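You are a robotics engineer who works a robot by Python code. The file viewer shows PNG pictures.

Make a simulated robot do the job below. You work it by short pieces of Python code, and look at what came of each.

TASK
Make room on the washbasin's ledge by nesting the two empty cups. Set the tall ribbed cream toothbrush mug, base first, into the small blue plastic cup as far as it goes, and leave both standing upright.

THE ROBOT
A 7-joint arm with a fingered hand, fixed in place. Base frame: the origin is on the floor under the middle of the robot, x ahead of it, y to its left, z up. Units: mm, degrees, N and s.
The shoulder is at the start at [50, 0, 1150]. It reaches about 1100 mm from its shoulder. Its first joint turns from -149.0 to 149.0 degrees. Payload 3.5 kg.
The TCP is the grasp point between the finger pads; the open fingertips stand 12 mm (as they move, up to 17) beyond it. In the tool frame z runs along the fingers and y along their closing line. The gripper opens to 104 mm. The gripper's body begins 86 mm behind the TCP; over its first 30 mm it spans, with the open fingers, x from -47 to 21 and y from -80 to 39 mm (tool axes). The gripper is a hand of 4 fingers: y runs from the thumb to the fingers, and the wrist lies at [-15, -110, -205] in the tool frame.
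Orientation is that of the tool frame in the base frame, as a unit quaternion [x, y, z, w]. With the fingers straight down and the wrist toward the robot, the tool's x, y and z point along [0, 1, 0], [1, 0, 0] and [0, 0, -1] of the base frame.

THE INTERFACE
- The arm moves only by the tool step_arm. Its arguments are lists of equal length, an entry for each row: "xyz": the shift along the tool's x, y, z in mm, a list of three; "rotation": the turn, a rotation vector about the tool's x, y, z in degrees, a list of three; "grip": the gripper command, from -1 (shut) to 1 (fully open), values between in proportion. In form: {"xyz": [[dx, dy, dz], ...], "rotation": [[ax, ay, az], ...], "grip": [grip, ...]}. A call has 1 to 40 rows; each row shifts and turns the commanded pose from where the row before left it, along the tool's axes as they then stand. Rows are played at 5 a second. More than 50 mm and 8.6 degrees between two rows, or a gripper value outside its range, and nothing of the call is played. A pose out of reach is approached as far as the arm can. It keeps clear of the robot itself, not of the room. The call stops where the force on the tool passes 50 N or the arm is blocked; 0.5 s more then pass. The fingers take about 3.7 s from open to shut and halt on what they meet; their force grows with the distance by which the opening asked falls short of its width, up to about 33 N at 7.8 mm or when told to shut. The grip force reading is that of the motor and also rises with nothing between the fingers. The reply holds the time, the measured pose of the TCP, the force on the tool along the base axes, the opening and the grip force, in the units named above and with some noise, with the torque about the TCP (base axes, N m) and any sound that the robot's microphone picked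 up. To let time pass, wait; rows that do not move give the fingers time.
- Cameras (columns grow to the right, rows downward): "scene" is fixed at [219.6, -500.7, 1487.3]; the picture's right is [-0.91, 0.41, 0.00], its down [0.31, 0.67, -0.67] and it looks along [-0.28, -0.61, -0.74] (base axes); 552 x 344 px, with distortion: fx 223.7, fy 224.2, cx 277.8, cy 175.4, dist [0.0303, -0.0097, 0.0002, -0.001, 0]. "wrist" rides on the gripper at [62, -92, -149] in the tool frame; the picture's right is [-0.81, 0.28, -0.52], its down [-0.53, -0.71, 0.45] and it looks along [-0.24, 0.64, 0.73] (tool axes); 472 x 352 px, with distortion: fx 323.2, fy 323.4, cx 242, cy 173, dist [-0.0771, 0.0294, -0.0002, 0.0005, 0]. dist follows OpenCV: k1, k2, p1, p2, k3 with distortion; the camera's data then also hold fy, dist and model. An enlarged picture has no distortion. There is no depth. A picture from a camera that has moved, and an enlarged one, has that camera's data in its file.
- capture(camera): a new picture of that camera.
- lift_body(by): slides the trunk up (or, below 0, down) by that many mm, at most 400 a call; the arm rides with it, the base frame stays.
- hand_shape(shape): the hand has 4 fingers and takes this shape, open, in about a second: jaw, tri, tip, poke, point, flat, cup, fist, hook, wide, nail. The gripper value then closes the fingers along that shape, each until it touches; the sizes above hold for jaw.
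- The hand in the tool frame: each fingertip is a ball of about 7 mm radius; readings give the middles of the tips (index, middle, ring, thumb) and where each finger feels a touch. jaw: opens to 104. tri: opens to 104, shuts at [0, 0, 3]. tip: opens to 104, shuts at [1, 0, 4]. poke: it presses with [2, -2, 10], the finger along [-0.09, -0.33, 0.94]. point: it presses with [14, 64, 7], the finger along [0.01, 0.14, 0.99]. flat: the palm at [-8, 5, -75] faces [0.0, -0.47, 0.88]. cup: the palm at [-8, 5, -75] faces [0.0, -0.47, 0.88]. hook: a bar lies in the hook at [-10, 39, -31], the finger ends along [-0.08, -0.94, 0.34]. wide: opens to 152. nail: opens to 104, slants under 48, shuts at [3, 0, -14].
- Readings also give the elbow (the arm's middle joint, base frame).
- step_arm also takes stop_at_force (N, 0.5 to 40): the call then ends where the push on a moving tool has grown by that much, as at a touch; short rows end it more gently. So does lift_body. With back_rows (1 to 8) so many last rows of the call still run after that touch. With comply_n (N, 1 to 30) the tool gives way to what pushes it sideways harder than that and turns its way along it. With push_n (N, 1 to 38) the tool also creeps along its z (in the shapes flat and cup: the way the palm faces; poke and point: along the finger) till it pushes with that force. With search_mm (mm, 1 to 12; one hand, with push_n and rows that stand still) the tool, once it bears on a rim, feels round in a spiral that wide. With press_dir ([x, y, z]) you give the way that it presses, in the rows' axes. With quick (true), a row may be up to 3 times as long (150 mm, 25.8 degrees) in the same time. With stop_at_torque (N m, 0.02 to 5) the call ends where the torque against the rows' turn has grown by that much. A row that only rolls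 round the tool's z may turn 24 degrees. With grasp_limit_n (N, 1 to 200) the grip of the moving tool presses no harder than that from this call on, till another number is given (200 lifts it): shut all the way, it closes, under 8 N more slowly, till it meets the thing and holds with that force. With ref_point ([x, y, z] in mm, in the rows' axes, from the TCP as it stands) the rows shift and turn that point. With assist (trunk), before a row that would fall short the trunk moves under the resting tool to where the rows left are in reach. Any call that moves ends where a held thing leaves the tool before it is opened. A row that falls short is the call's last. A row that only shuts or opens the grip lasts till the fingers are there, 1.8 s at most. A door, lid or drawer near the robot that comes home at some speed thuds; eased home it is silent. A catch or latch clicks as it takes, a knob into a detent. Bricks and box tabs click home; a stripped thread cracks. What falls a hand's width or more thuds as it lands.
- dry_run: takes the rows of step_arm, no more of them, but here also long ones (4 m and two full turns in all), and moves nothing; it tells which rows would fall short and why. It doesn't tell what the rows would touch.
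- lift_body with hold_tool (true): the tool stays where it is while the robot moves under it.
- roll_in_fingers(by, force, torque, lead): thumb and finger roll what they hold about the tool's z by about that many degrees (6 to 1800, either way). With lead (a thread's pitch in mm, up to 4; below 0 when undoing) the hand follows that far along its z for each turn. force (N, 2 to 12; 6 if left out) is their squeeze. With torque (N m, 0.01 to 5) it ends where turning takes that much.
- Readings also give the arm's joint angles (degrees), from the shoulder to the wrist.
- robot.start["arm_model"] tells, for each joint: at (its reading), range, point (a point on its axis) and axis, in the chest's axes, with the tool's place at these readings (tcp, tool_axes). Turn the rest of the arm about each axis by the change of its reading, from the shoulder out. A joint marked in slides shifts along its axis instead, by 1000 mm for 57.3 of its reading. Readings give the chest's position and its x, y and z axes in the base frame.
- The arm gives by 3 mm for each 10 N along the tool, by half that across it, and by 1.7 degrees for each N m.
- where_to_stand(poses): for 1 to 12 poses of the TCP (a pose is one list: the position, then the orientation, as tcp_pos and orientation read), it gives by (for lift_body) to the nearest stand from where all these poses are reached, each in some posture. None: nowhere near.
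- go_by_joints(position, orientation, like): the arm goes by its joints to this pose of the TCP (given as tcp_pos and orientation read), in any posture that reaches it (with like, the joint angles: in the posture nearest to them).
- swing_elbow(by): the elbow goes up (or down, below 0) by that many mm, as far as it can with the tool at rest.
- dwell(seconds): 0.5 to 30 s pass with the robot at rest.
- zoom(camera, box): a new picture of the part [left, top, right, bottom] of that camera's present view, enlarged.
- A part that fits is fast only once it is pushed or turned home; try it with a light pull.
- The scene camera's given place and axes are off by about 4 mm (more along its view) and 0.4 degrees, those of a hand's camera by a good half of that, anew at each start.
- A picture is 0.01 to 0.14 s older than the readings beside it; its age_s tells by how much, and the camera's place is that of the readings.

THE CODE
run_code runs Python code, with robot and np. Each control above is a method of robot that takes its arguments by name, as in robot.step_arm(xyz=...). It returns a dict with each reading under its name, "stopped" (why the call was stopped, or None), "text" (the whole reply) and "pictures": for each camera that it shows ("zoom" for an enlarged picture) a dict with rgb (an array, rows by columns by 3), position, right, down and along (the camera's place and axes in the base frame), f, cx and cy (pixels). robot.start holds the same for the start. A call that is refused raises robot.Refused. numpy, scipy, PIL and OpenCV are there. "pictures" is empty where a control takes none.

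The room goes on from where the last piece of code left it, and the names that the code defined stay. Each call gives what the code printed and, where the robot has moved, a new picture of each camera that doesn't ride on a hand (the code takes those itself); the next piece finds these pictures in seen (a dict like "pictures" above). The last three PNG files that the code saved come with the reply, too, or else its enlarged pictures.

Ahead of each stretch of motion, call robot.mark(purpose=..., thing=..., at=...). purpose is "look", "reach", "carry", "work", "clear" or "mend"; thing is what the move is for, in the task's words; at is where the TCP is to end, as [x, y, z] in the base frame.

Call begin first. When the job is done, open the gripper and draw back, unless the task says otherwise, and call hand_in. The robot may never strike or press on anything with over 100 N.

Request:
begin()

```text
The code runs in /workdir/runs/start0.
time_s: 0.0
tcp_pos: [-60.8, -651.3, 1166.5]
orientation: [0.706, 0.708, 0.001, 0.001]
contact_force: [-0.6, 0.9, -0.5]
torque: [-0.02, 0.01, 0.0]
opening: 103.7
gripper_force: 0.0
shape: jaw
fingertips: [[5.4, 58.2, 3.0], [-11.5, 58.1, 4.3], [-28.2, 58.7, -0.7], [-0.4, -59.1, 2.1]]
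joint angles: [108.4, 107.4, 8.8, 10.3, 39.0, -114.8, -93.8]
elbow: [-140.5, -572.6, 1339.1]
trunk travel left (down, up): [-635.0, 75.0]
chest position: [-2.0, -2.6, 1153.0]
chest axes: [[1.0, 0.0003, 0.0016], [-0.0003, 1.0, 0.0001], [-0.0016, -0.0001, 1.0]]
at 0 s; pictures: scene
```

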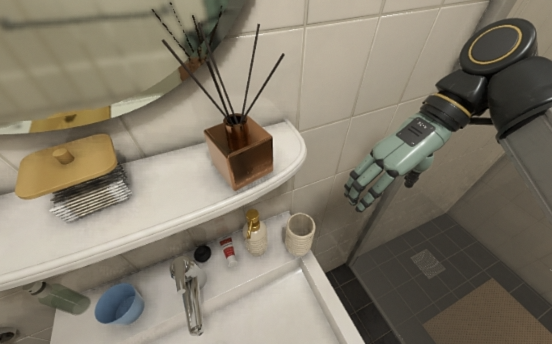

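```python
print(robot.start.keys())
print(robot.start['arm_model'])
print(robot.start['text'])
from PIL import Image
import cv2
s=robot.capture(camera='scene'); w=robot.capture(camera='wrist')
print(s['text'], w['text'])
for p in (s['pictures']['scene'], w['pictures']['wrist']):
    print({k:v for k,v in p.items() if k!='rgb'})
Image.fromarray(s['pictures']['scene']['rgb']).resize((1656,1032),Image.BICUBIC).save('scene.png')
Image.fromarray(w['pictures']['wrist']['rgb']).resize((944,704),Image.BICUBIC).save('wrist.png')
```

```text
dict_keys(['stopped', 'text', 'time_s', 'tcp_pos', 'orientation', 'contact_force', 'torque', 'opening', 'gripper_force', 'shape', 'fingertips', 'joint angles', 'elbow', 'trunk travel left (down, up)', 'chest position', 'chest axes', 'pictures', 'arm_model'])
{'at': [108.35, 107.44, 8.76, 10.31, 38.97, -114.84, -93.78], 'range': [[-147.0, 147.0], [38.0, 138.0], [0.0, 14.0], [0.0, 14.0], [-164.0, 164.0], [-115.0, 115.0], [-172.0, 172.0]], 'point': [[51.6, 0.1, -132.3], [51.9, 0.1, -2.3], [-77.9, -391.8, 127.7], [-137.9, -572.9, 187.8], [-137.9, -572.9, 187.8], [-167.9, -663.4, 217.8], [-128.9, -663.4, 165.8]], 'axis': [[-0.0016, -0.0001, -1.0], [-0.9491, 0.3148, 0.0015], [-0.2999, -0.9055, 0.3004], [-0.2999, -0.9055, 0.3004], [-0.2999, -0.9055, 0.3004], [-0.7982, 0.0658, -0.5987], [0.6, -0.0001, -0.8]], 'slides': [False, False, True, True, False, False, False], 'tcp': [-57.9, -648.5, 12.3], 'tool_axes': [[0.0, 1.0, -0.0002], [1.0, 0.0, -0.0022], [-0.0022, -0.0002, -1.0]]}
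time_s: 0.0
tcp_pos: [-60.8, -651.3, 1166.5]
orientation: [0.706, 0.708, 0.001, 0.001]
contact_force: [-0.6, 0.9, -0.5]
torque: [-0.02, 0.01, 0.0]
opening: 103.7
gripper_force: 0.0
shape: jaw
fingertips: [[5.4, 58.2, 3.0], [-11.5, 58.1, 4.3], [-28.2, 58.7, -0.7], [-0.4, -59.1, 2.1]]
joint angles: [108.4, 107.4, 8.8, 10.3, 39.0, -114.8, -93.8]
elbow: [-140.5, -572.6, 1339.1]
trunk travel left (down, up): [-635.0, 75.0]
chest position: [-2.0, -2.6, 1153.0]
chest axes: [[1.0, 0.0003, 0.0016], [-0.0003, 1.0, 0.0001], [-0.0016, -0.0001, 1.0]]
taken taken
{'position': array([ 219.6, -500.7, 1487.3]), 'right': array([-0.9103,  0.414 ,  0.    ]), 'down': array([ 0.3056,  0.672 , -0.6746]), 'along': array([-0.2792, -0.6141, -0.7382]), 'f': 223.7, 'cx': 277.8, 'cy': 175.4, 'fy': 224.2, 'dist': array([ 0.0303, -0.0097,  0.0002, -0.001 ,  0.    ]), 'model': 'radial', 'age_s': 0.091}
{'position': array([-153.2, -589.5, 1314.7]), 'right': array([ 0.2756, -0.81  ,  0.5176]), 'down': array([-0.7115, -0.534 , -0.4568]), 'along': array([ 0.6465, -0.2424, -0.7235]), 'f': 323.2, 'cx': 242.0, 'cy': 173.0, 'fy': 323.4, 'dist': array([-0.0771,  0.0294, -0.0002,  0.0005,  0.    ]), 'model': 'radial', 'age_s': 0.096}
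at 0 s; pictures: scene.png, wrist.png
```

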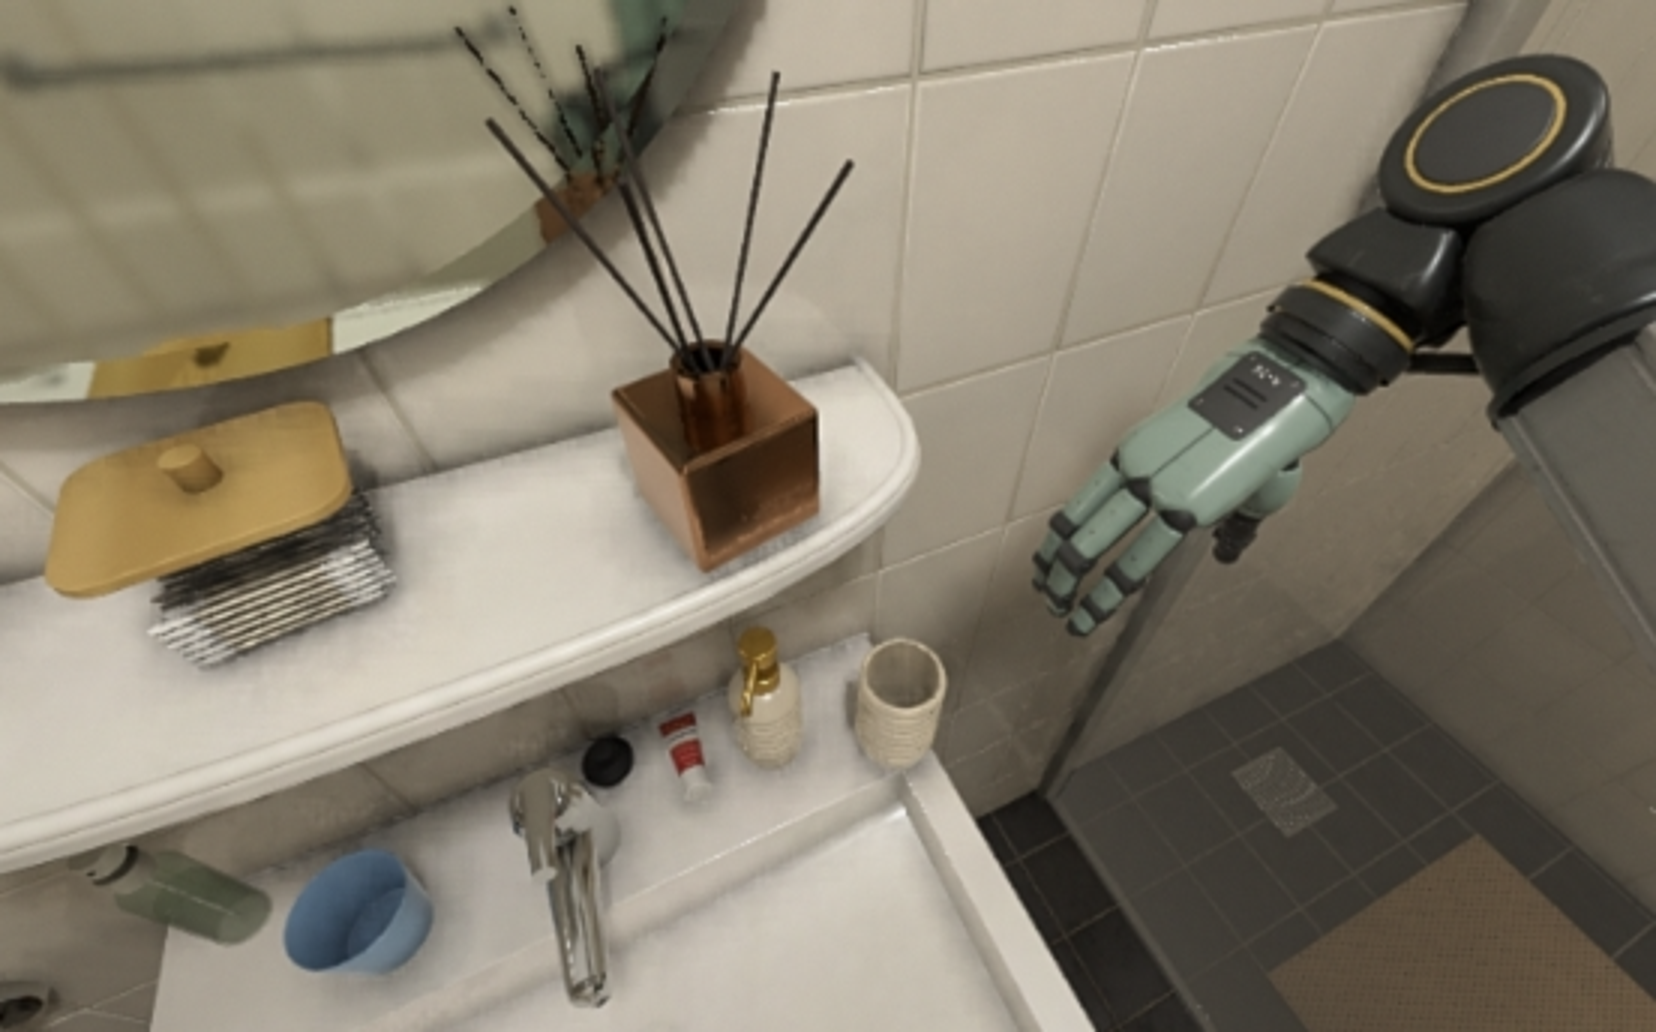

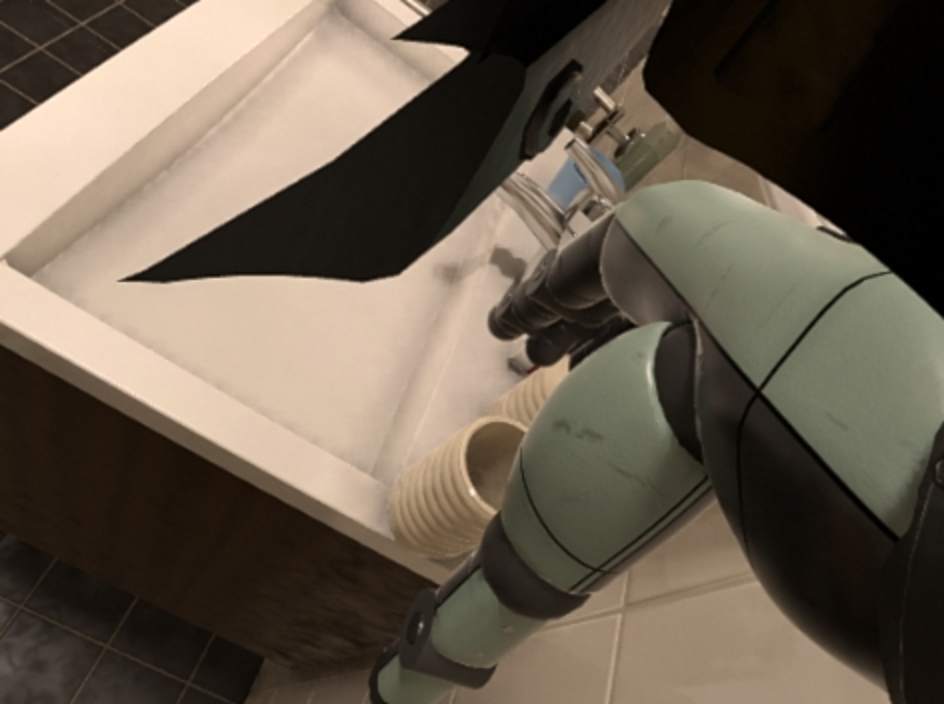

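```python
S0=s['pictures']['scene'];W0=w['pictures']['wrist']
def zoom(cam,box,name):
    z=robot.zoom(camera=cam,box=box)['pictures']['zoom']
    Image.fromarray(z['rgb']).save(name+'.png')
    print(name,z['rgb'].shape,{k:v for k,v in z.items() if k!='rgb'})
    return z
zm=zoom('scene',[265,200,335,270],'zm')
zc=zoom('scene',[85,270,155,340],'zc')
wm=zoom('wrist',[180,190,280,300],'wm')
```

```text
zm (347, 552, 3) {'position': array([ 219.6, -500.7, 1487.3]), 'right': array([-0.9103,  0.414 ,  0.    ]), 'down': array([ 0.3056,  0.672 , -0.6746]), 'along': array([-0.2792, -0.6141, -0.7382]), 'f': 1118.0, 'cx': 165.0, 'cy': -122.6, 'age_s': 0.091}
zc (347, 552, 3) {'position': array([ 219.6, -500.7, 1487.3]), 'right': array([-0.9103,  0.414 ,  0.    ]), 'down': array([ 0.3056,  0.672 , -0.6746]), 'along': array([-0.2792, -0.6141, -0.7382]), 'f': 1129.8, 'cx': 1056.2, 'cy': -466.8, 'age_s': 0.091}
wm (351, 472, 3) {'position': array([-153.2, -589.5, 1314.7]), 'right': array([ 0.2756, -0.81  ,  0.5176]), 'down': array([-0.7115, -0.534 , -0.4568]), 'along': array([ 0.6465, -0.2424, -0.7235]), 'f': 1014.8, 'cx': 274.3, 'cy': -53.6, 'age_s': 0.096}
at 0 s; pictures: zm.png, zc.png, wm.png
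```

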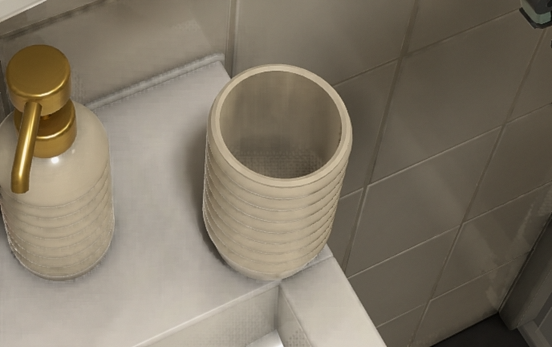

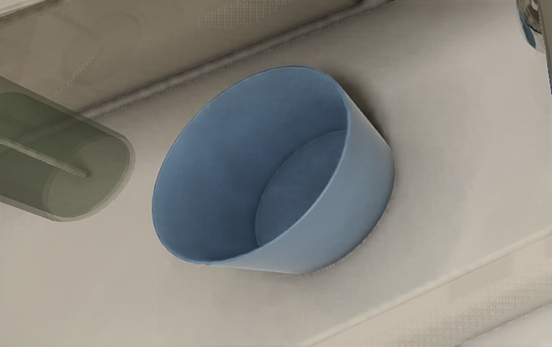

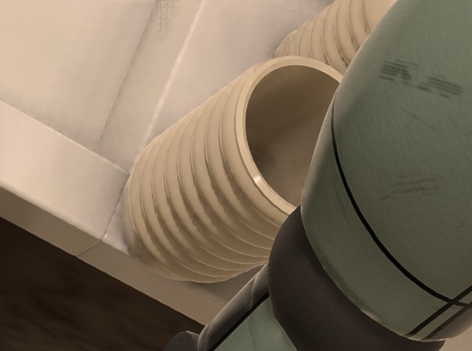

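```python
from scipy.optimize import least_squares
from scipy.spatial.transform import Rotation as Rot
from PIL import ImageDraw
np.set_printoptions(precision=2,suppress=True,linewidth=150)
def ray(c,u,v):
    K=np.array([[c['f'],0,c['cx']],[0,c.get('fy',c['f']),c['cy']],[0,0,1]])
    x,y=cv2.undistortPoints(np.array([[[u,v]]],float),K,np.array(c.get('dist',np.zeros(5)),float))[0,0]
    d=c['right']*x+c['down']*y+c['along']
    return np.array(c['position'],float),d/np.linalg.norm(d)
def proj(c,P):
    P=np.atleast_2d(np.array(P,float))-c['position']
    Q=np.stack([P@c['right'],P@c['down'],P@c['along']],1)
    K=np.array([[c['f'],0,c['cx']],[0,c.get('fy',c['f']),c['cy']],[0,0,1]])
    return cv2.projectPoints(Q,np.zeros(3),np.zeros(3),K,np.array(c.get('dist',np.zeros(5)),float))[0][:,0]
def onz(c,u,v,z):
    o,d=ray(c,u,v);return o+d*(z-o[2])/d[2]
def ony(c,u,v,y):
    o,d=ray(c,u,v);return o+d*(y-o[1])/d[1]
def tri(*obs):
    A=np.zeros((3,3));b=np.zeros(3);R=[]
    for c,u,v in obs:
        o,d=ray(c,u,v);M=np.eye(3)-np.outer(d,d);A+=M;b+=M@o;R.append((M,o))
    p=np.linalg.solve(A,b);return p,[round(float(np.linalg.norm(M@(p-o))),2) for M,o in R]
def show(c,name,k=2,curves=(),pts=()):
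    im=Image.fromarray(c['rgb']);im=im.resize((im.width*k,im.height*k),Image.BICUBIC);d=ImageDraw.Draw(im)
    for C in curves:
        q=(proj(c,C)+.5)*k-.5
        for x,y in q:d.ellipse([x-1,y-1,x+1,y+1],fill=(255,0,0))
    for x,y in pts:
        x=(x+.5)*k-.5;y=(y+.5)*k-.5;d.ellipse([x-1.5,y-1.5,x+1.5,y+1.5],fill=(0,255,0))
    im.save(name+'.png')
print('inner corner',tri((zm,279,282),(wm,129,175)))
wc=zoom('wrist',[255,45,335,125],'wc')
show(zm,'zm',2);show(wm,'wm',2);show(wc,'wc',2)
```

```text
inner corner (array([  59.35, -704.69,  885.19]), [2.4, 2.4])
wc (351, 472, 3) {'position': array([-153.2, -589.5, 1314.7]), 'right': array([ 0.28, -0.81,  0.52]), 'down': array([-0.71, -0.53, -0.46]), 'along': array([ 0.65, -0.24, -0.72]), 'f': 1381.6, 'cx': 5.8, 'cy': 556.3, 'age_s': 0.096}
at 0 s; pictures: zm.png, wm.png, wc.png
```

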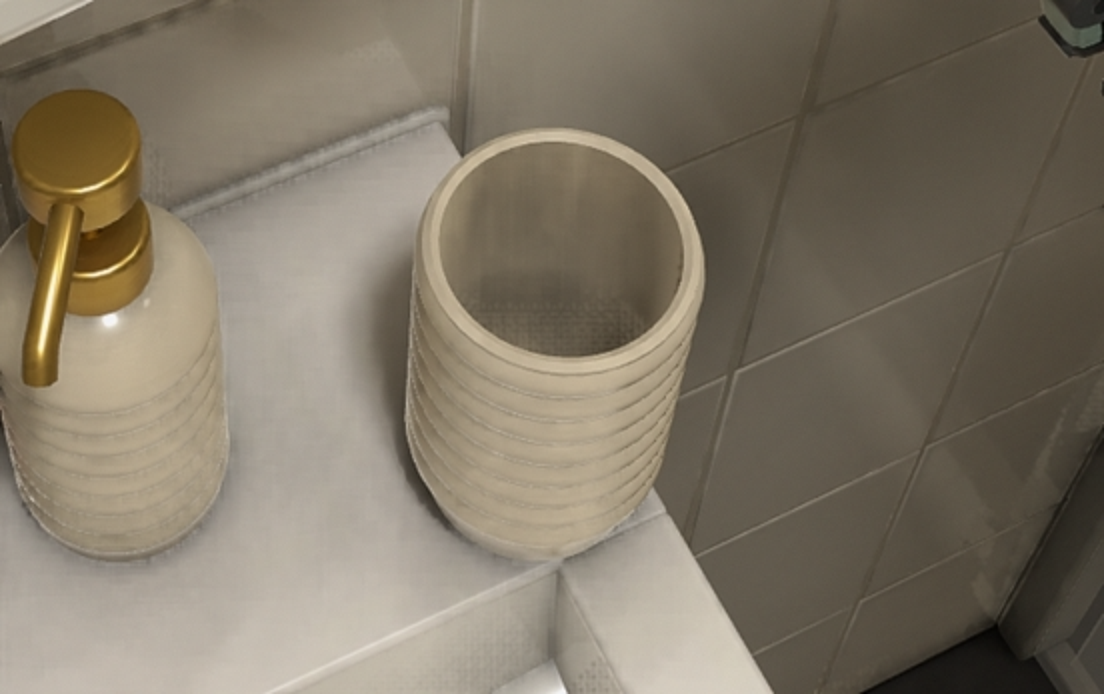

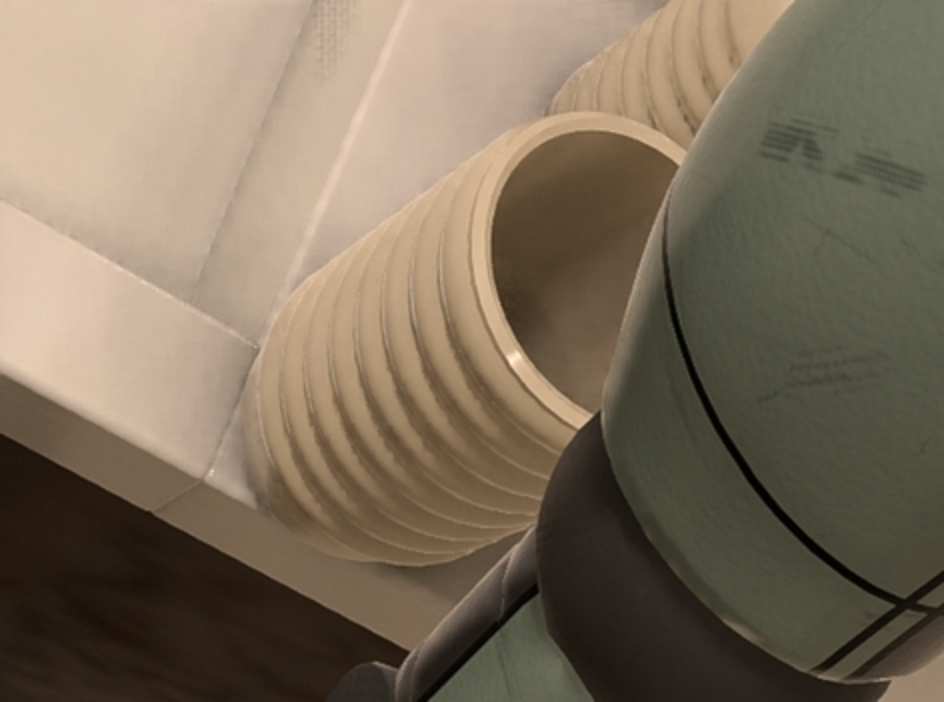

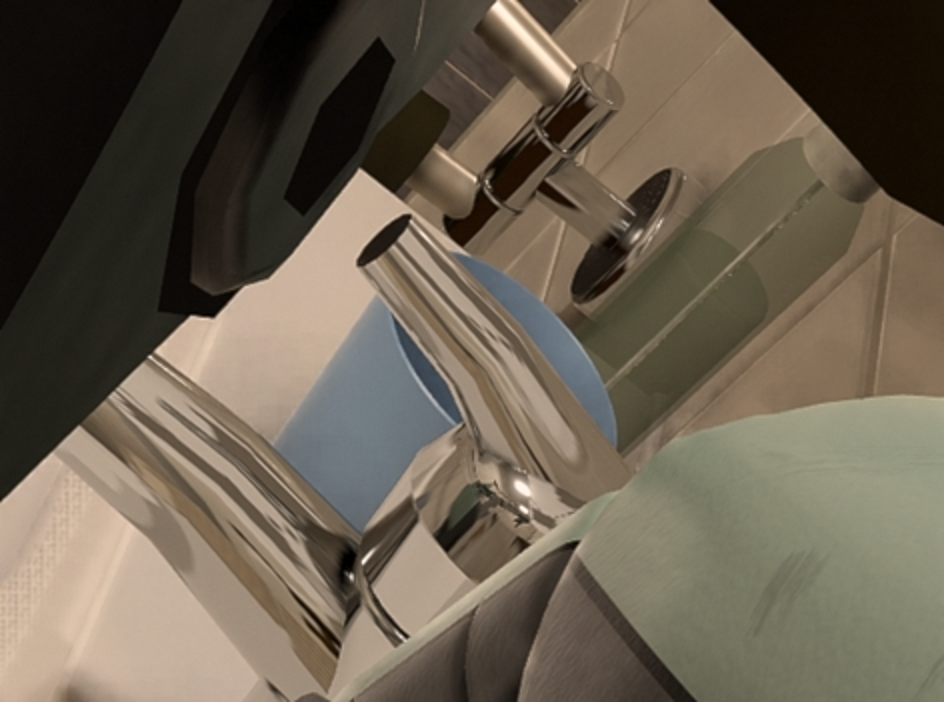

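```python
def h(p,k=2): return (np.array(p,float)+.5)/k-.5
def circ(x,y,z,r,n=90):
    a=np.linspace(0,2*np.pi,n,endpoint=False);return np.stack([x+r*np.cos(a),y+r*np.sin(a),z+0*a],1)
def fitcirc(sets,x0,zfix=None):
    def res(p):
        z=p[2] if zfix is None else zfix
        out=[]
        for c,P in sets:
            for u,v in P:
                q=onz(c,u,v,z);out.append(np.hypot(q[0]-p[0],q[1]-p[1])-p[3])
        return out
    r=least_squares(res,x0);return r.x,np.std(r.fun)
mi_s=h([(440,235),(455,190),(495,155),(555,141),(615,155),(660,190),(683,250),(672,300),(635,342),(570,357),(510,342),(462,300)])
mi_w=h([(680,163),(640,139),(590,130),(545,140),(510,175),(492,230),(497,290),(520,345),(555,388),(590,413)])
print('mug inner rim',fitcirc([(zm,mi_s),(wm,mi_w)],[50,-740,980,30]))
print('outer corner',tri((zm,*h((664,511))),(wm,*h((207,479)))))
show(zc,'zc',3)
zt=zoom('scene',[150,245,230,344],'zt');show(zt,'zt',2)
zs=zoom('scene',[190,90,320,220],'zs');show(zs,'zs',2)
```

```text
mug inner rim (array([  52.51, -733.12, 1004.42,   29.17]), np.float64(1.185921479587996))
outer corner (array([  25.71, -705.32,  886.39]), [2.23, 2.23])
zt (347, 552, 3) {'position': array([ 219.6, -500.7, 1487.3]), 'right': array([-0.91,  0.41,  0.  ]), 'down': array([ 0.31,  0.67, -0.67]), 'along': array([-0.28, -0.61, -0.74]), 'f': 798.7, 'cx': 585.0, 'cy': -245.1, 'age_s': 0.091}
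zs (347, 552, 3) {'position': array([ 219.6, -500.7, 1487.3]), 'right': array([-0.91,  0.41,  0.  ]), 'down': array([ 0.31,  0.67, -0.67]), 'along': array([-0.28, -0.61, -0.74]), 'f': 599.7, 'cx': 336.3, 'cy': 227.4, 'age_s': 0.091}
at 0 s; pictures: zc.png, zt.png, zs.png
```

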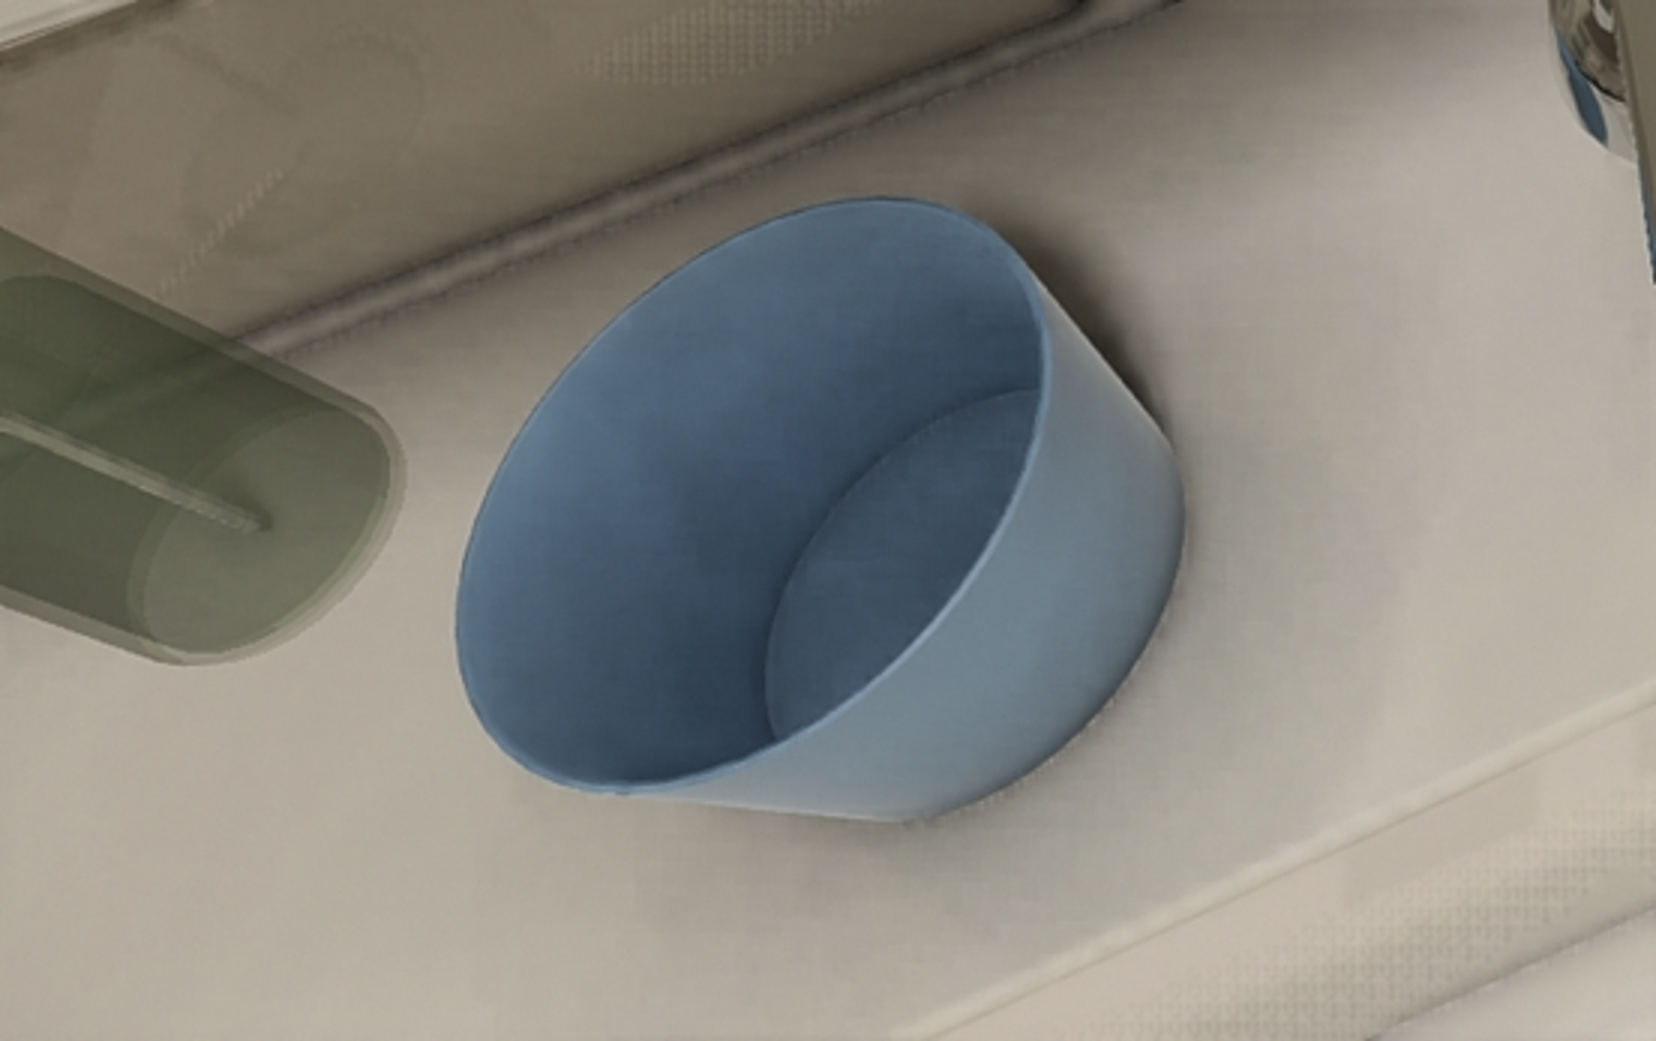

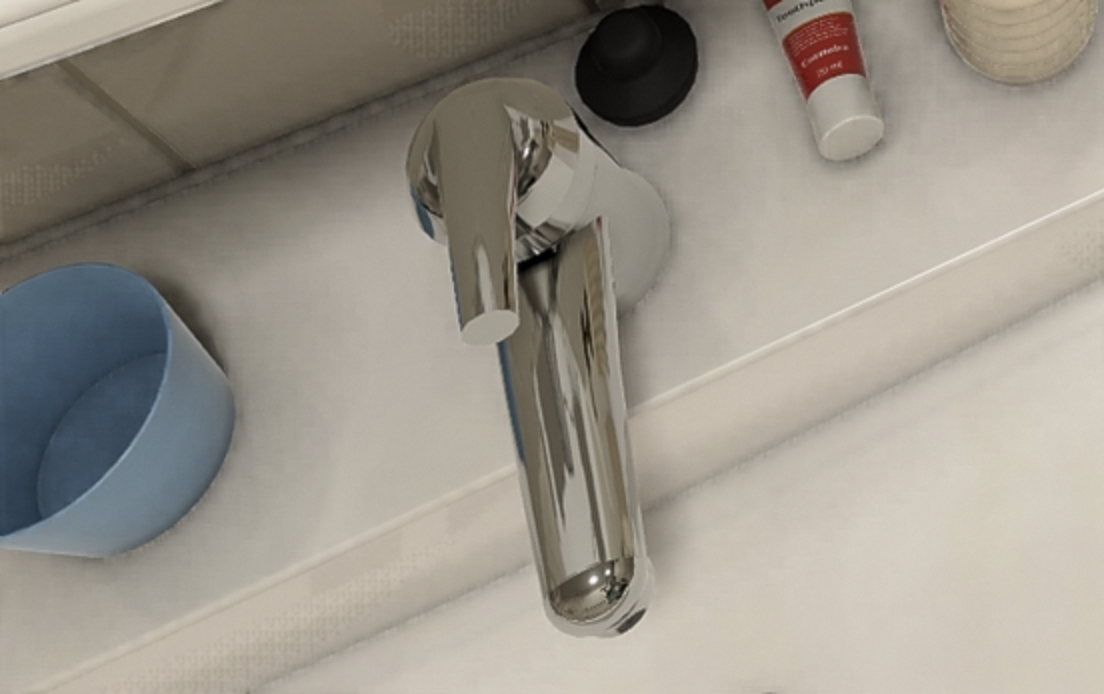

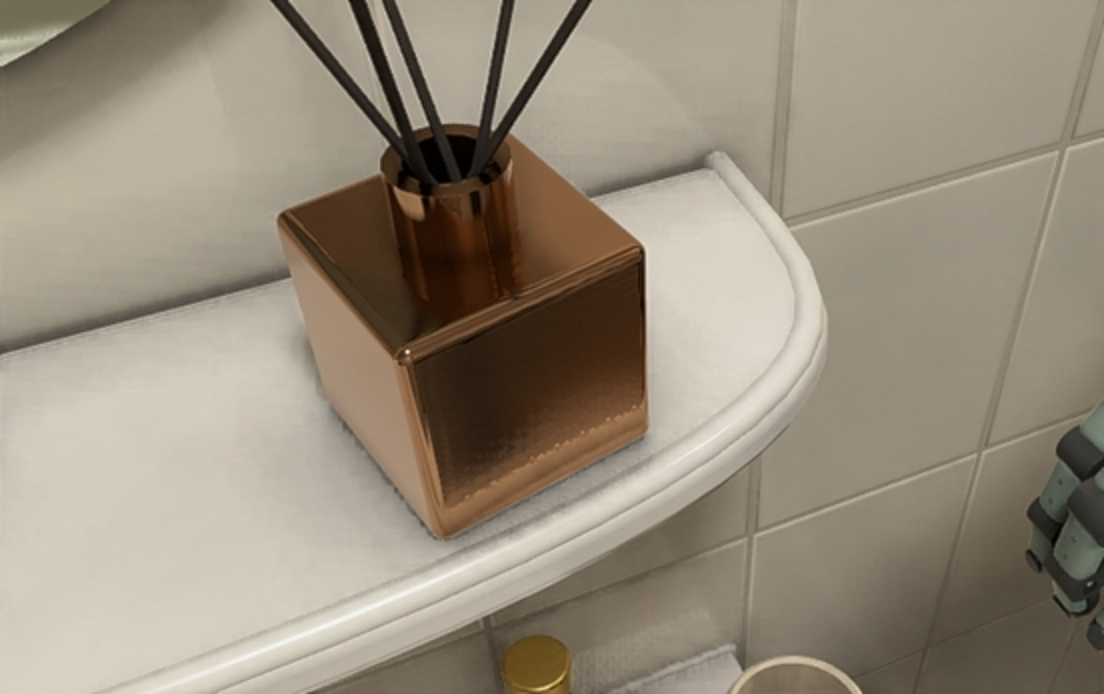

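```python
cr_s=h([(456,620),(470,555),(510,460),(570,370),(650,290),(750,230),(860,199),(940,205),(1010,250),(1045,315),(1050,380),(1030,480),(985,570),(915,655),(820,730),(720,778),(620,794),(530,770),(475,700)],3)
cr_w=h([(455,254),(500,272),(540,302),(580,345),(605,390),(617,440),(392,320),(405,360),(425,395),(452,424)])
print('cup rim',fitcirc([(zc,cr_s),(wc,cr_w)],[400,-740,950,40]))
cb_s=h([(1175,455),(1185,510),(1175,580),(1145,650),(1090,720),(1020,778),(950,810),(910,820)],3)
cf_s=h([(1030,391),(970,401),(900,443),(840,500),(790,580),(766,660),(772,725)],3)
for z in (880,885,890):
    print('cup base',z,fitcirc([(zc,cb_s)],[400,-740,z,35],z), 'floor',fitcirc([(zc,cf_s)],[400,-740,z,35],z+3))
for z in (940,950,960,970): print('rim',z,fitcirc([(zc,cr_s)],[400,-740,z,40],z))
print('lever tip',tri((zt,*h((490,327))),(wc,*h((384,241)))))
print('wall',onz(zm,*h((440,122)),885),onz(zm,*h((190,220)),885),onz(zc,*h((290,358),3),885),onz(zc,*h((1100,32),3),885))
print('ledge front',onz(zt,*h((1100,192)),885),onz(zt,*h((640,405)),885),onz(zt,*h((20,685)),885))
print('shelf back',[ony(zs,*h(p),-826) for p in [(715,155),(705,168),(5,355)]], ony(S0,*h((0,587),3),-826))
print('mug base',fitcirc([(zm,h([(435,500),(460,530),(500,553),(545,560),(590,545),(630,515)]))],[50,-740,885,30],887))
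```

```text
cup rim (array([ 476.4 , -758.04,  955.  ,   37.54]), np.float64(1.3467139546092375))
cup base 880 (array([-367597.94,  409464.61,     880.  ,  551128.45]), np.float64(6.077139724097799)) floor (array([ 481.53, -761.42,  946.43,   28.64]), np.float64(0.21599197928279348))
cup base 885 (array([-186437.46,  207558.46,     885.  ,  279859.65]), np.float64(6.027335825922662)) floor (array([ 479.36, -759.26,  885.  ,   28.41]), np.float64(0.2142048538391572))
cup base 890 (array([-170802.09,  190135.46,     890.  ,  256446.85]), np.float64(5.977338299549038)) floor (array([ 477.19, -757.1 , 1023.67,   28.17]), np.float64(0.21241772841127868))
rim 940 (array([ 483.66, -764.08,  941.82,   38.73]), np.float64(0.22135481538266438))
rim 950 (array([ 478.84, -759.26,  950.31,   38.02]), np.float64(0.21731032761778593))
rim 960 (array([ 474.01, -754.45,  979.76,   37.31]), np.float64(0.21326583985419165))
rim 970 (array([ 469.19, -749.64, 1127.76,   36.61]), np.float64(0.20922135211789822))
lever tip (array([ 328.18, -685.15, 1043.97]), [1.41, 1.41])
wall [  25.42 -843.86  885.  ] [ 110.93 -843.85  885.  ] [ 580.9  -842.49  885.  ] [ 458.44 -843.97  885.  ]
ledge front [ 155.85 -703.56  885.  ] [ 324.45 -703.19  885.  ] [ 512.95 -704.72  885.  ]
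shelf back [array([  55.44, -826.  , 1246.13]), array([  59.26, -826.  , 1241.81]), array([ 292.65, -826.  , 1241.12])] [ 480.84 -826.   1242.22]
mug base (array([  50.46, -734.35,  885.  ,   32.22]), np.float64(0.3219805839522519))
at 0 s; pictures: none, as the robot has not moved
```

```python
for z in (885,890): print('cup base',z,fitcirc([(zc,cb_s)],[478,-758,z,30],z))
print('shelf back',[ony(zs,*h(p),-845) for p in [(715,155),(705,168),(5,355)]], ony(S0,*h((0,587),3),-845))
print('shelf edge')
for p in [(725,155),(790,230),(825,320),(810,390),(750,460),(600,560),(480,620),(320,690)]: print(onz(zs,*h(p),1222))
for p in [(500,710),(250,790),(0,870)]: print(onz(S0,*h(p,3),1222))
zm2=zoom('scene',[280,208,320,262],'zm2');show(zm2,'zm2',3)
wm2=zoom('wrist',[190,205,265,285],'wm2');show(wm2,'wm2',3)
print('soap base',fitcirc([(zm,h([(15,490),(50,535),(110,560),(170,548),(210,510),(228,460)]))],[120,-780,885,30],887))
print('green base',fitcirc([(zc,h([(385,420),(407,480),(385,560),(320,625),(250,657),(180,665)],3))],[560,-800,885,25],887))
```

```text
cup base 885 (array([ 479.22, -759.19,  885.29,   30.26]), np.float64(0.09194070820368241))
cup base 890 (array([ 477.06, -757.05,  890.  ,   30.01]), np.float64(0.09117746145844025))
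shelf back [array([  45.85, -845.  , 1232.04]), array([  49.89, -845.  , 1227.47]), array([ 296.92, -845.  , 1226.74])] [ 496.1 -845.  1227.9]
shelf edge
[  35.48 -856.94 1222.  ]
[  35.07 -804.4  1222.  ]
[  47.72 -756.13 1222.  ]
[  68.42 -728.92 1222.  ]
[  99.15 -710.16 1222.  ]
[ 154.02 -693.97 1222.  ]
[ 190.64 -688.61 1222.  ]
[ 234.41 -684.99 1222.  ]
[ 292.29 -684.57 1222.  ]
[ 382.94 -689.72 1222.  ]
[ 460.42 -693.92 1222.  ]
zm2 (347, 552, 3) {'position': array([ 219.6, -500.7, 1487.3]), 'right': array([-0.91,  0.41,  0.  ]), 'down': array([ 0.31,  0.67, -0.67]), 'along': array([-0.28, -0.61, -0.74]), 'f': 1446.5, 'cx': 132.4, 'cy': -210.1, 'age_s': 0.091}
wm2 (351, 472, 3) {'position': array([-153.2, -589.5, 1314.7]), 'right': array([ 0.28, -0.81,  0.52]), 'down': array([-0.71, -0.53, -0.46]), 'along': array([ 0.65, -0.24, -0.72]), 'f': 1396.4, 'cx': 299.4, 'cy': -138.4, 'age_s': 0.096}
soap base (array([ 157.27, -780.7 ,  881.55,   30.45]), np.float64(0.4438014674262678))
green base (array([-343452.97,  340677.07,     885.  ,  484729.76]), np.float64(6.781618163232876))
at 0 s; pictures: zm2.png, wm2.png
```

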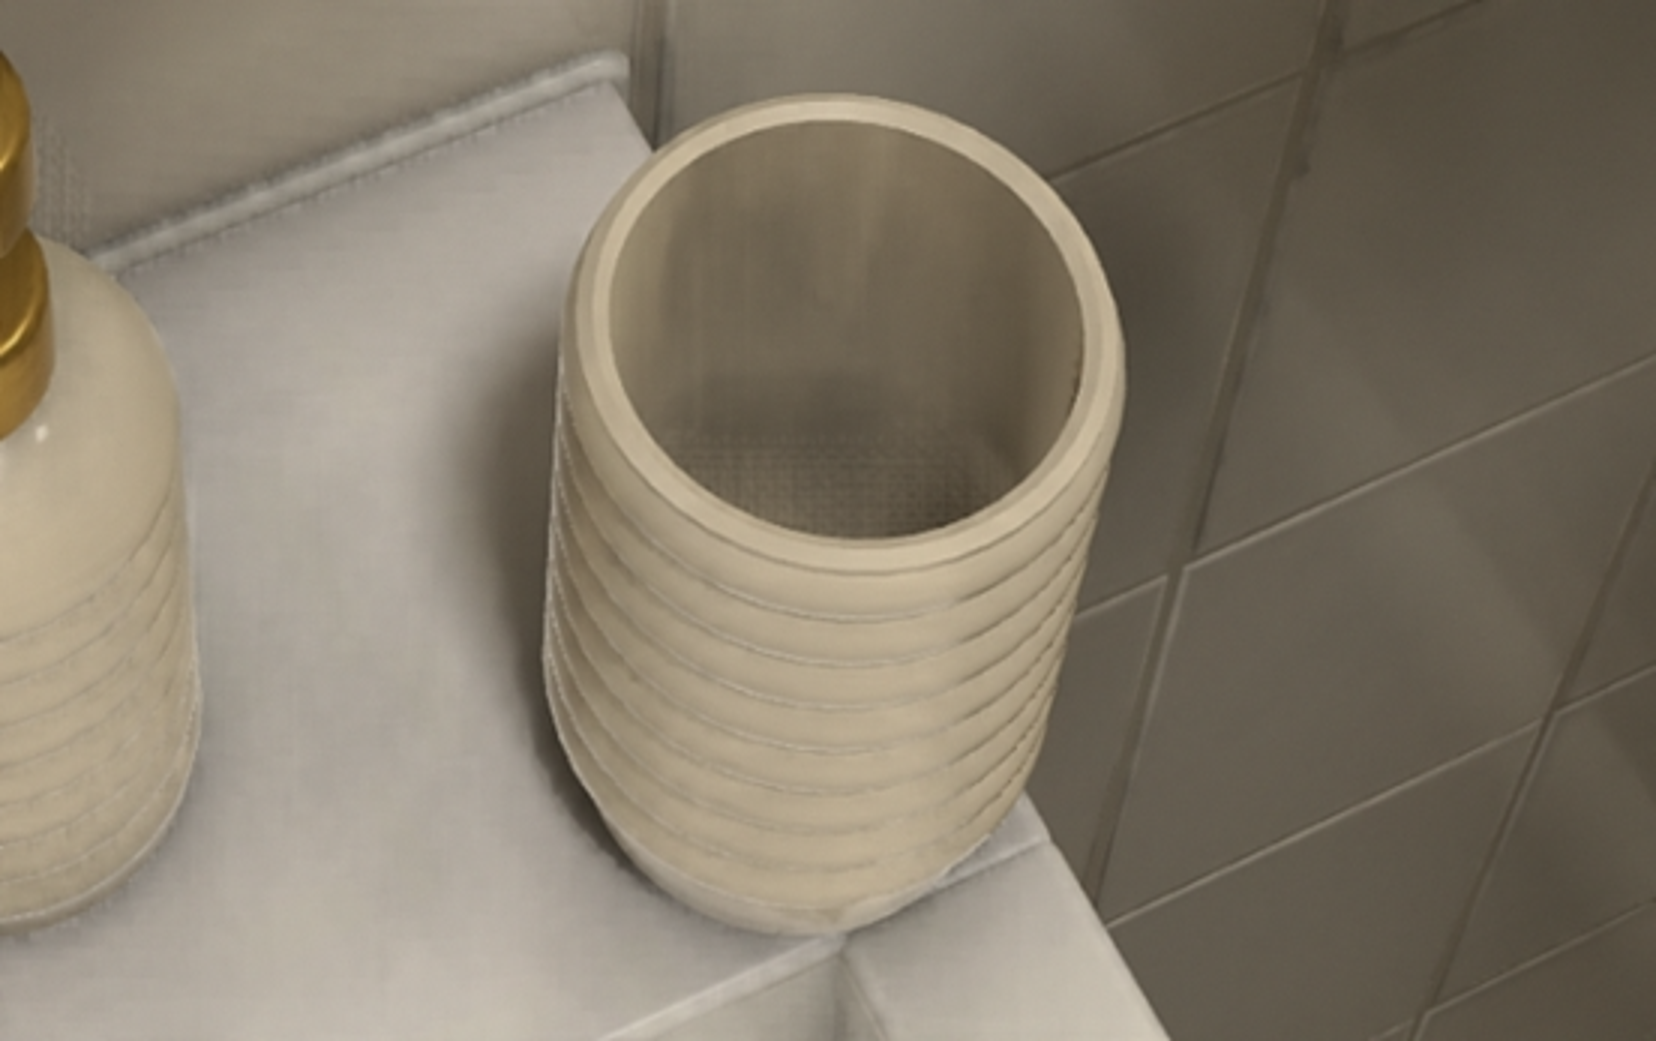

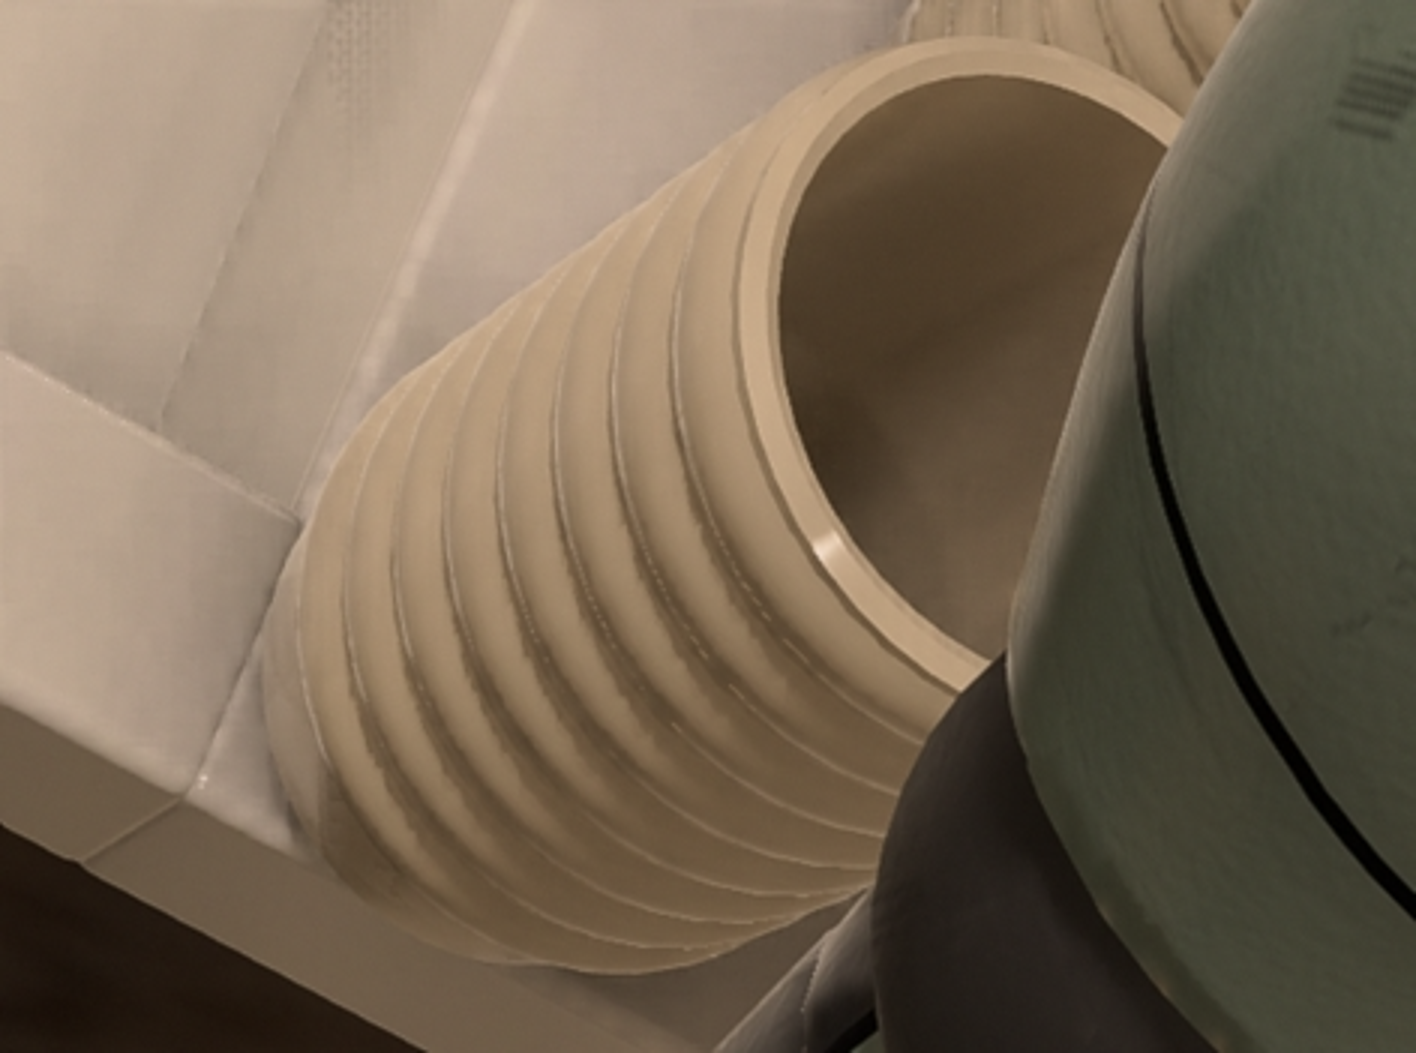

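```python
print('scene only',fitcirc([(zm,mi_s)],[50,-740,980,30],1004),'wrist only',fitcirc([(wm,mi_w)],[50,-740,980,30],1004))
def sil(c,P,xy):
    for u,v in P:
        o,d=ray(c,u,v);t=((np.array(xy)-o[:2])@d[:2])/(d[:2]@d[:2]);p=o+t*d
        print('  z %.0f r %.1f'%(p[2],np.linalg.norm(p[:2]-xy)),end=';')
    print()
xy=fitcirc([(zm,mi_s)],[50,-740,980,30],1004)[0][:2]
sil(zm2,h([(566,305),(557,400),(551,500),(545,600),(543,660),(552,720),(580,778),(602,815)],3),xy)
sil(zm2,h([(1125,370),(1110,470),(1087,570),(1060,670),(1040,750),(1015,805)],3),xy)
xy=fitcirc([(wm,mi_w)],[50,-740,980,30],1004)[0][:2]
sil(wm2,h([(850,58),(790,95),(700,160),(600,233),(500,308),(410,372),(360,425),(320,490)],3),xy)
sil(wm2,h([(860,893),(780,928),(700,960),(630,974)],3),xy)
print('green',fitcirc([(zc,h([(385,420),(407,480),(385,560),(320,625),(250,657),(180,665)],3))],[585,-805,885,20],887))
AM=robot.start['arm_model']
def fk(q,full=False):
    R=np.eye(3);t=np.zeros(3);pts=[];axs=[]
    for i in range(7):
        a=np.array(AM['axis'][i]);a=a/np.linalg.norm(a);p=np.array(AM['point'][i]);d=q[i]-AM['at'][i]
        pts.append(R@p+t);axs.append(R@a)
        if AM['slides'][i]: Ri=np.eye(3);ti=a*d*1000/57.3
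        else: Ri=Rot.from_rotvec(a*np.radians(d)).as_matrix();ti=p-Ri@p
        t=R@ti+t;R=R@Ri
    P=R@np.array(AM['tcp'])+t;T=R@np.array(AM['tool_axes']).T
    return (P,T,np.array(pts),np.array(axs)) if full else (P,T)
P,T,pts,axs=fk([90,90,0,0,0,0,0],True);print(P,T,pts,axs,sep='\n')
P,T,pts,axs=fk(AM['at'],True);print((pts-P)@T,axs@T)
```

```text
scene only (array([  52.34, -732.1 ,  980.  ,   29.63]), np.float64(0.2537170215970216)) wrist only (array([  52.74, -736.38, 2211.18,   30.1 ]), np.float64(0.08706680376700787))
  z 1003 r 35.4;  z 979 r 35.9;  z 952 r 36.0;  z 923 r 36.1;  z 905 r 35.9;  z 885 r 34.1;  z 866 r 29.4;  z 853 r 25.7;
  z 1011 r 34.5;  z 987 r 35.7;  z 960 r 35.9;  z 931 r 35.6;  z 906 r 35.6;  z 886 r 34.1;
  z 1006 r 35.2;  z 996 r 35.8;  z 978 r 35.9;  z 957 r 36.0;  z 934 r 35.9;  z 912 r 36.1;  z 897 r 34.7;  z 881 r 31.4;
  z 940 r 35.6;  z 924 r 35.4;  z 906 r 35.0;  z 891 r 33.3;
green (array([ 578.39, -812.45,  876.31,   18.09]), np.float64(0.47804934134188515))
[  66.67 -630.26  -37.51]
[[ 1.   0.  -0. ]
 [-0.  -0.6 -0.8]
 [-0.   0.8 -0.6]]
[[  51.6     0.1  -132.3 ]
 [  51.9     0.13   -2.3 ]
 [  51.88 -432.69   -2.22]
 [  51.86 -479.83   -2.19]
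 [  51.87 -299.9    -2.23]
 [  51.83 -399.86   -2.21]
 [  51.82 -464.86   -2.21]]
[[-0. -0. -1.]
 [-1. -0.  0.]
 [-0. -1.  0.]
 [-0. -1.  0.]
 [-0. -1.  0.]
 [-1.  0.  0.]
 [-0. -1.  0.]]
[[ 648.63  109.82  144.23]
 [ 648.6   109.83   14.23]
 [ 256.68  -20.25 -115.41]
 [  75.56  -80.39 -175.34]
 [  75.56  -80.39 -175.34]
 [ -14.94 -110.45 -205.26]
 [ -14.93  -71.34 -153.34]] [[ 0.    0.    1.  ]
 [ 0.31 -0.95  0.  ]
 [-0.91 -0.3  -0.3 ]
 [-0.91 -0.3  -0.3 ]
 [-0.91 -0.3  -0.3 ]
 [ 0.07 -0.8   0.6 ]
 [ 0.    0.6   0.8 ]]
at 0 s; pictures: none, as the robot has not moved
```

```python
zg=zoom('scene',[0,260,100,330],'zg');show(zg,'zg',2)
print('glass foot',onz(S0,*h((1045,795),3),0), ony(S0,*h((1190,550),3),-843), ony(S0,*h((1470,30),3),-843))
print('soap top',ony(zm,*h((77,140)),-781),'nozzle',[onz(zm,*h((40,375)),z) for z in (1020,1040)])
print('spout tip',[onz(zt,*h((598,625)),z) for z in (940,960,980,1000)])
from scipy.spatial.transform import Slerp
from scipy.interpolate import CubicSpline
def ori(pitch,yaw=0):
    t=np.radians(pitch);z=np.array([0,-np.cos(t),-np.sin(t)]);y=np.array([1.,0,0]);x=np.cross(y,z)
    return Rot.from_euler('z',yaw,degrees=True)*Rot.from_matrix(np.stack([x,y,z],1))
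def rows(p0,R0,Ps,Rs,g):
    xyz=[];rot=[];p=np.array(p0,float);R=R0
    for P,Q in zip(Ps,Rs):
        xyz.append(R.inv().apply(np.array(P)-p).tolist());rot.append((R.inv()*Q).as_rotvec(degrees=True).tolist());p=np.array(P,float);R=Q
    return dict(xyz=xyz,rotation=rot,grip=list(map(float,np.broadcast_to(g,len(xyz)))))
def ease(n): 
    t=np.arange(1,n+1)/n;return (1-np.cos(np.pi*t))/2
def pose(r): return np.array(r['tcp_pos'],float),Rot.from_quat(r['orientation'])
p0,R0=pose(robot.start);RG=ori(20)
pre=np.array([52.5,-655,993.])
e=ease(18)
c1=np.array([-20,-625,1120.]);c2=pre+np.array([0,40,16.])
Ps=[(1-t)**3*p0+3*(1-t)**2*t*c1+3*(1-t)*t*t*c2+t**3*pre for t in e]
sl=Slerp([0,1],Rot.concatenate([R0,RG]));Rs=[sl(t) for t in e]
A=rows(p0,R0,Ps,Rs,1)
for P,Q in zip(Ps[::2],Rs[::2]): print(P,'wrist',P+Q.apply([-15,-110,-205]),'cam',P+Q.apply([62,-92,-149]))
print(robot.dry_run(**A)['text'])
print(robot.where_to_stand(poses=[[52,-727,967,*RG.as_quat()],[220,-610,1090,*RG.as_quat()],[479,-752,1050,*RG.as_quat()],[479,-752,1010,*RG.as_quat()]])['text'])
```

```text
zg (347, 552, 3) {'position': array([ 219.6, -500.7, 1487.3]), 'right': array([-0.91,  0.41,  0.  ]), 'down': array([ 0.31,  0.67, -0.67]), 'along': array([-0.28, -0.61, -0.74]), 'f': 1131.1, 'cx': 1397.7, 'cy': -415.8, 'age_s': 0.091}
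glass foot [-435.04 -825.03    0.  ] [-466.28 -843.    789.93] [-423.69 -843.   1367.96]
soap top [ 156.17 -781.   1048.28] nozzle [array([ 181.09, -743.98, 1020.  ]), array([ 182.74, -733.57, 1040.  ])]
spout tip [array([ 337.44, -633.59,  940.  ]), array([ 333.13, -628.73,  960.  ]), array([ 328.83, -623.88,  980.  ]), array([ 324.52, -619.02, 1000.  ])]
[ -59.86 -650.7  1165.43] wrist [-170.4  -664.11 1370.25] cam [-152.46 -587.58 1313.59]
[ -52.21 -646.24 1156.33] wrist [-162.73 -644.74 1361.59] cam [-144.78 -572.53 1299.53]
[ -36.5  -638.96 1136.32] wrist [-147.   -609.51 1339.48] cam [-129.02 -546.42 1268.17]
[ -13.95 -631.84 1105.34] wrist [-124.4 -565.7 1299.7] cam [-106.39 -516.7  1218.07]
[  11.15 -628.29 1068.31] wrist [ -99.22 -523.2  1244.74] cam [ -81.19 -492.21 1154.72]
[  32.67 -630.56 1033.96] wrist [ -77.59 -491.08 1184.75] cam [ -59.56 -479.45 1090.26]
[  46.16 -638.16 1009.76] wrist [ -63.99 -473.41 1132.54] cam [ -45.97 -479.25 1037.51]
[  51.56 -647.62  997.45] wrist [ -58.5  -467.66 1096.7 ] cam [ -40.49 -486.37 1003.34]
[  52.49 -654.1   993.38] wrist [ -57.52 -467.38 1079.33] cam [ -39.52 -492.82  987.58]
every row is in reach
fingertips at the last pose, as now bent (base frame): [[110.0, -655.0, 985.0], [111.0, -662.0, 1000.0], [111.0, -664.0, 1018.0], [-7.0, -656.0, 991.0]]
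by: 0.0
at 0 s; pictures: scene, zg.png
```

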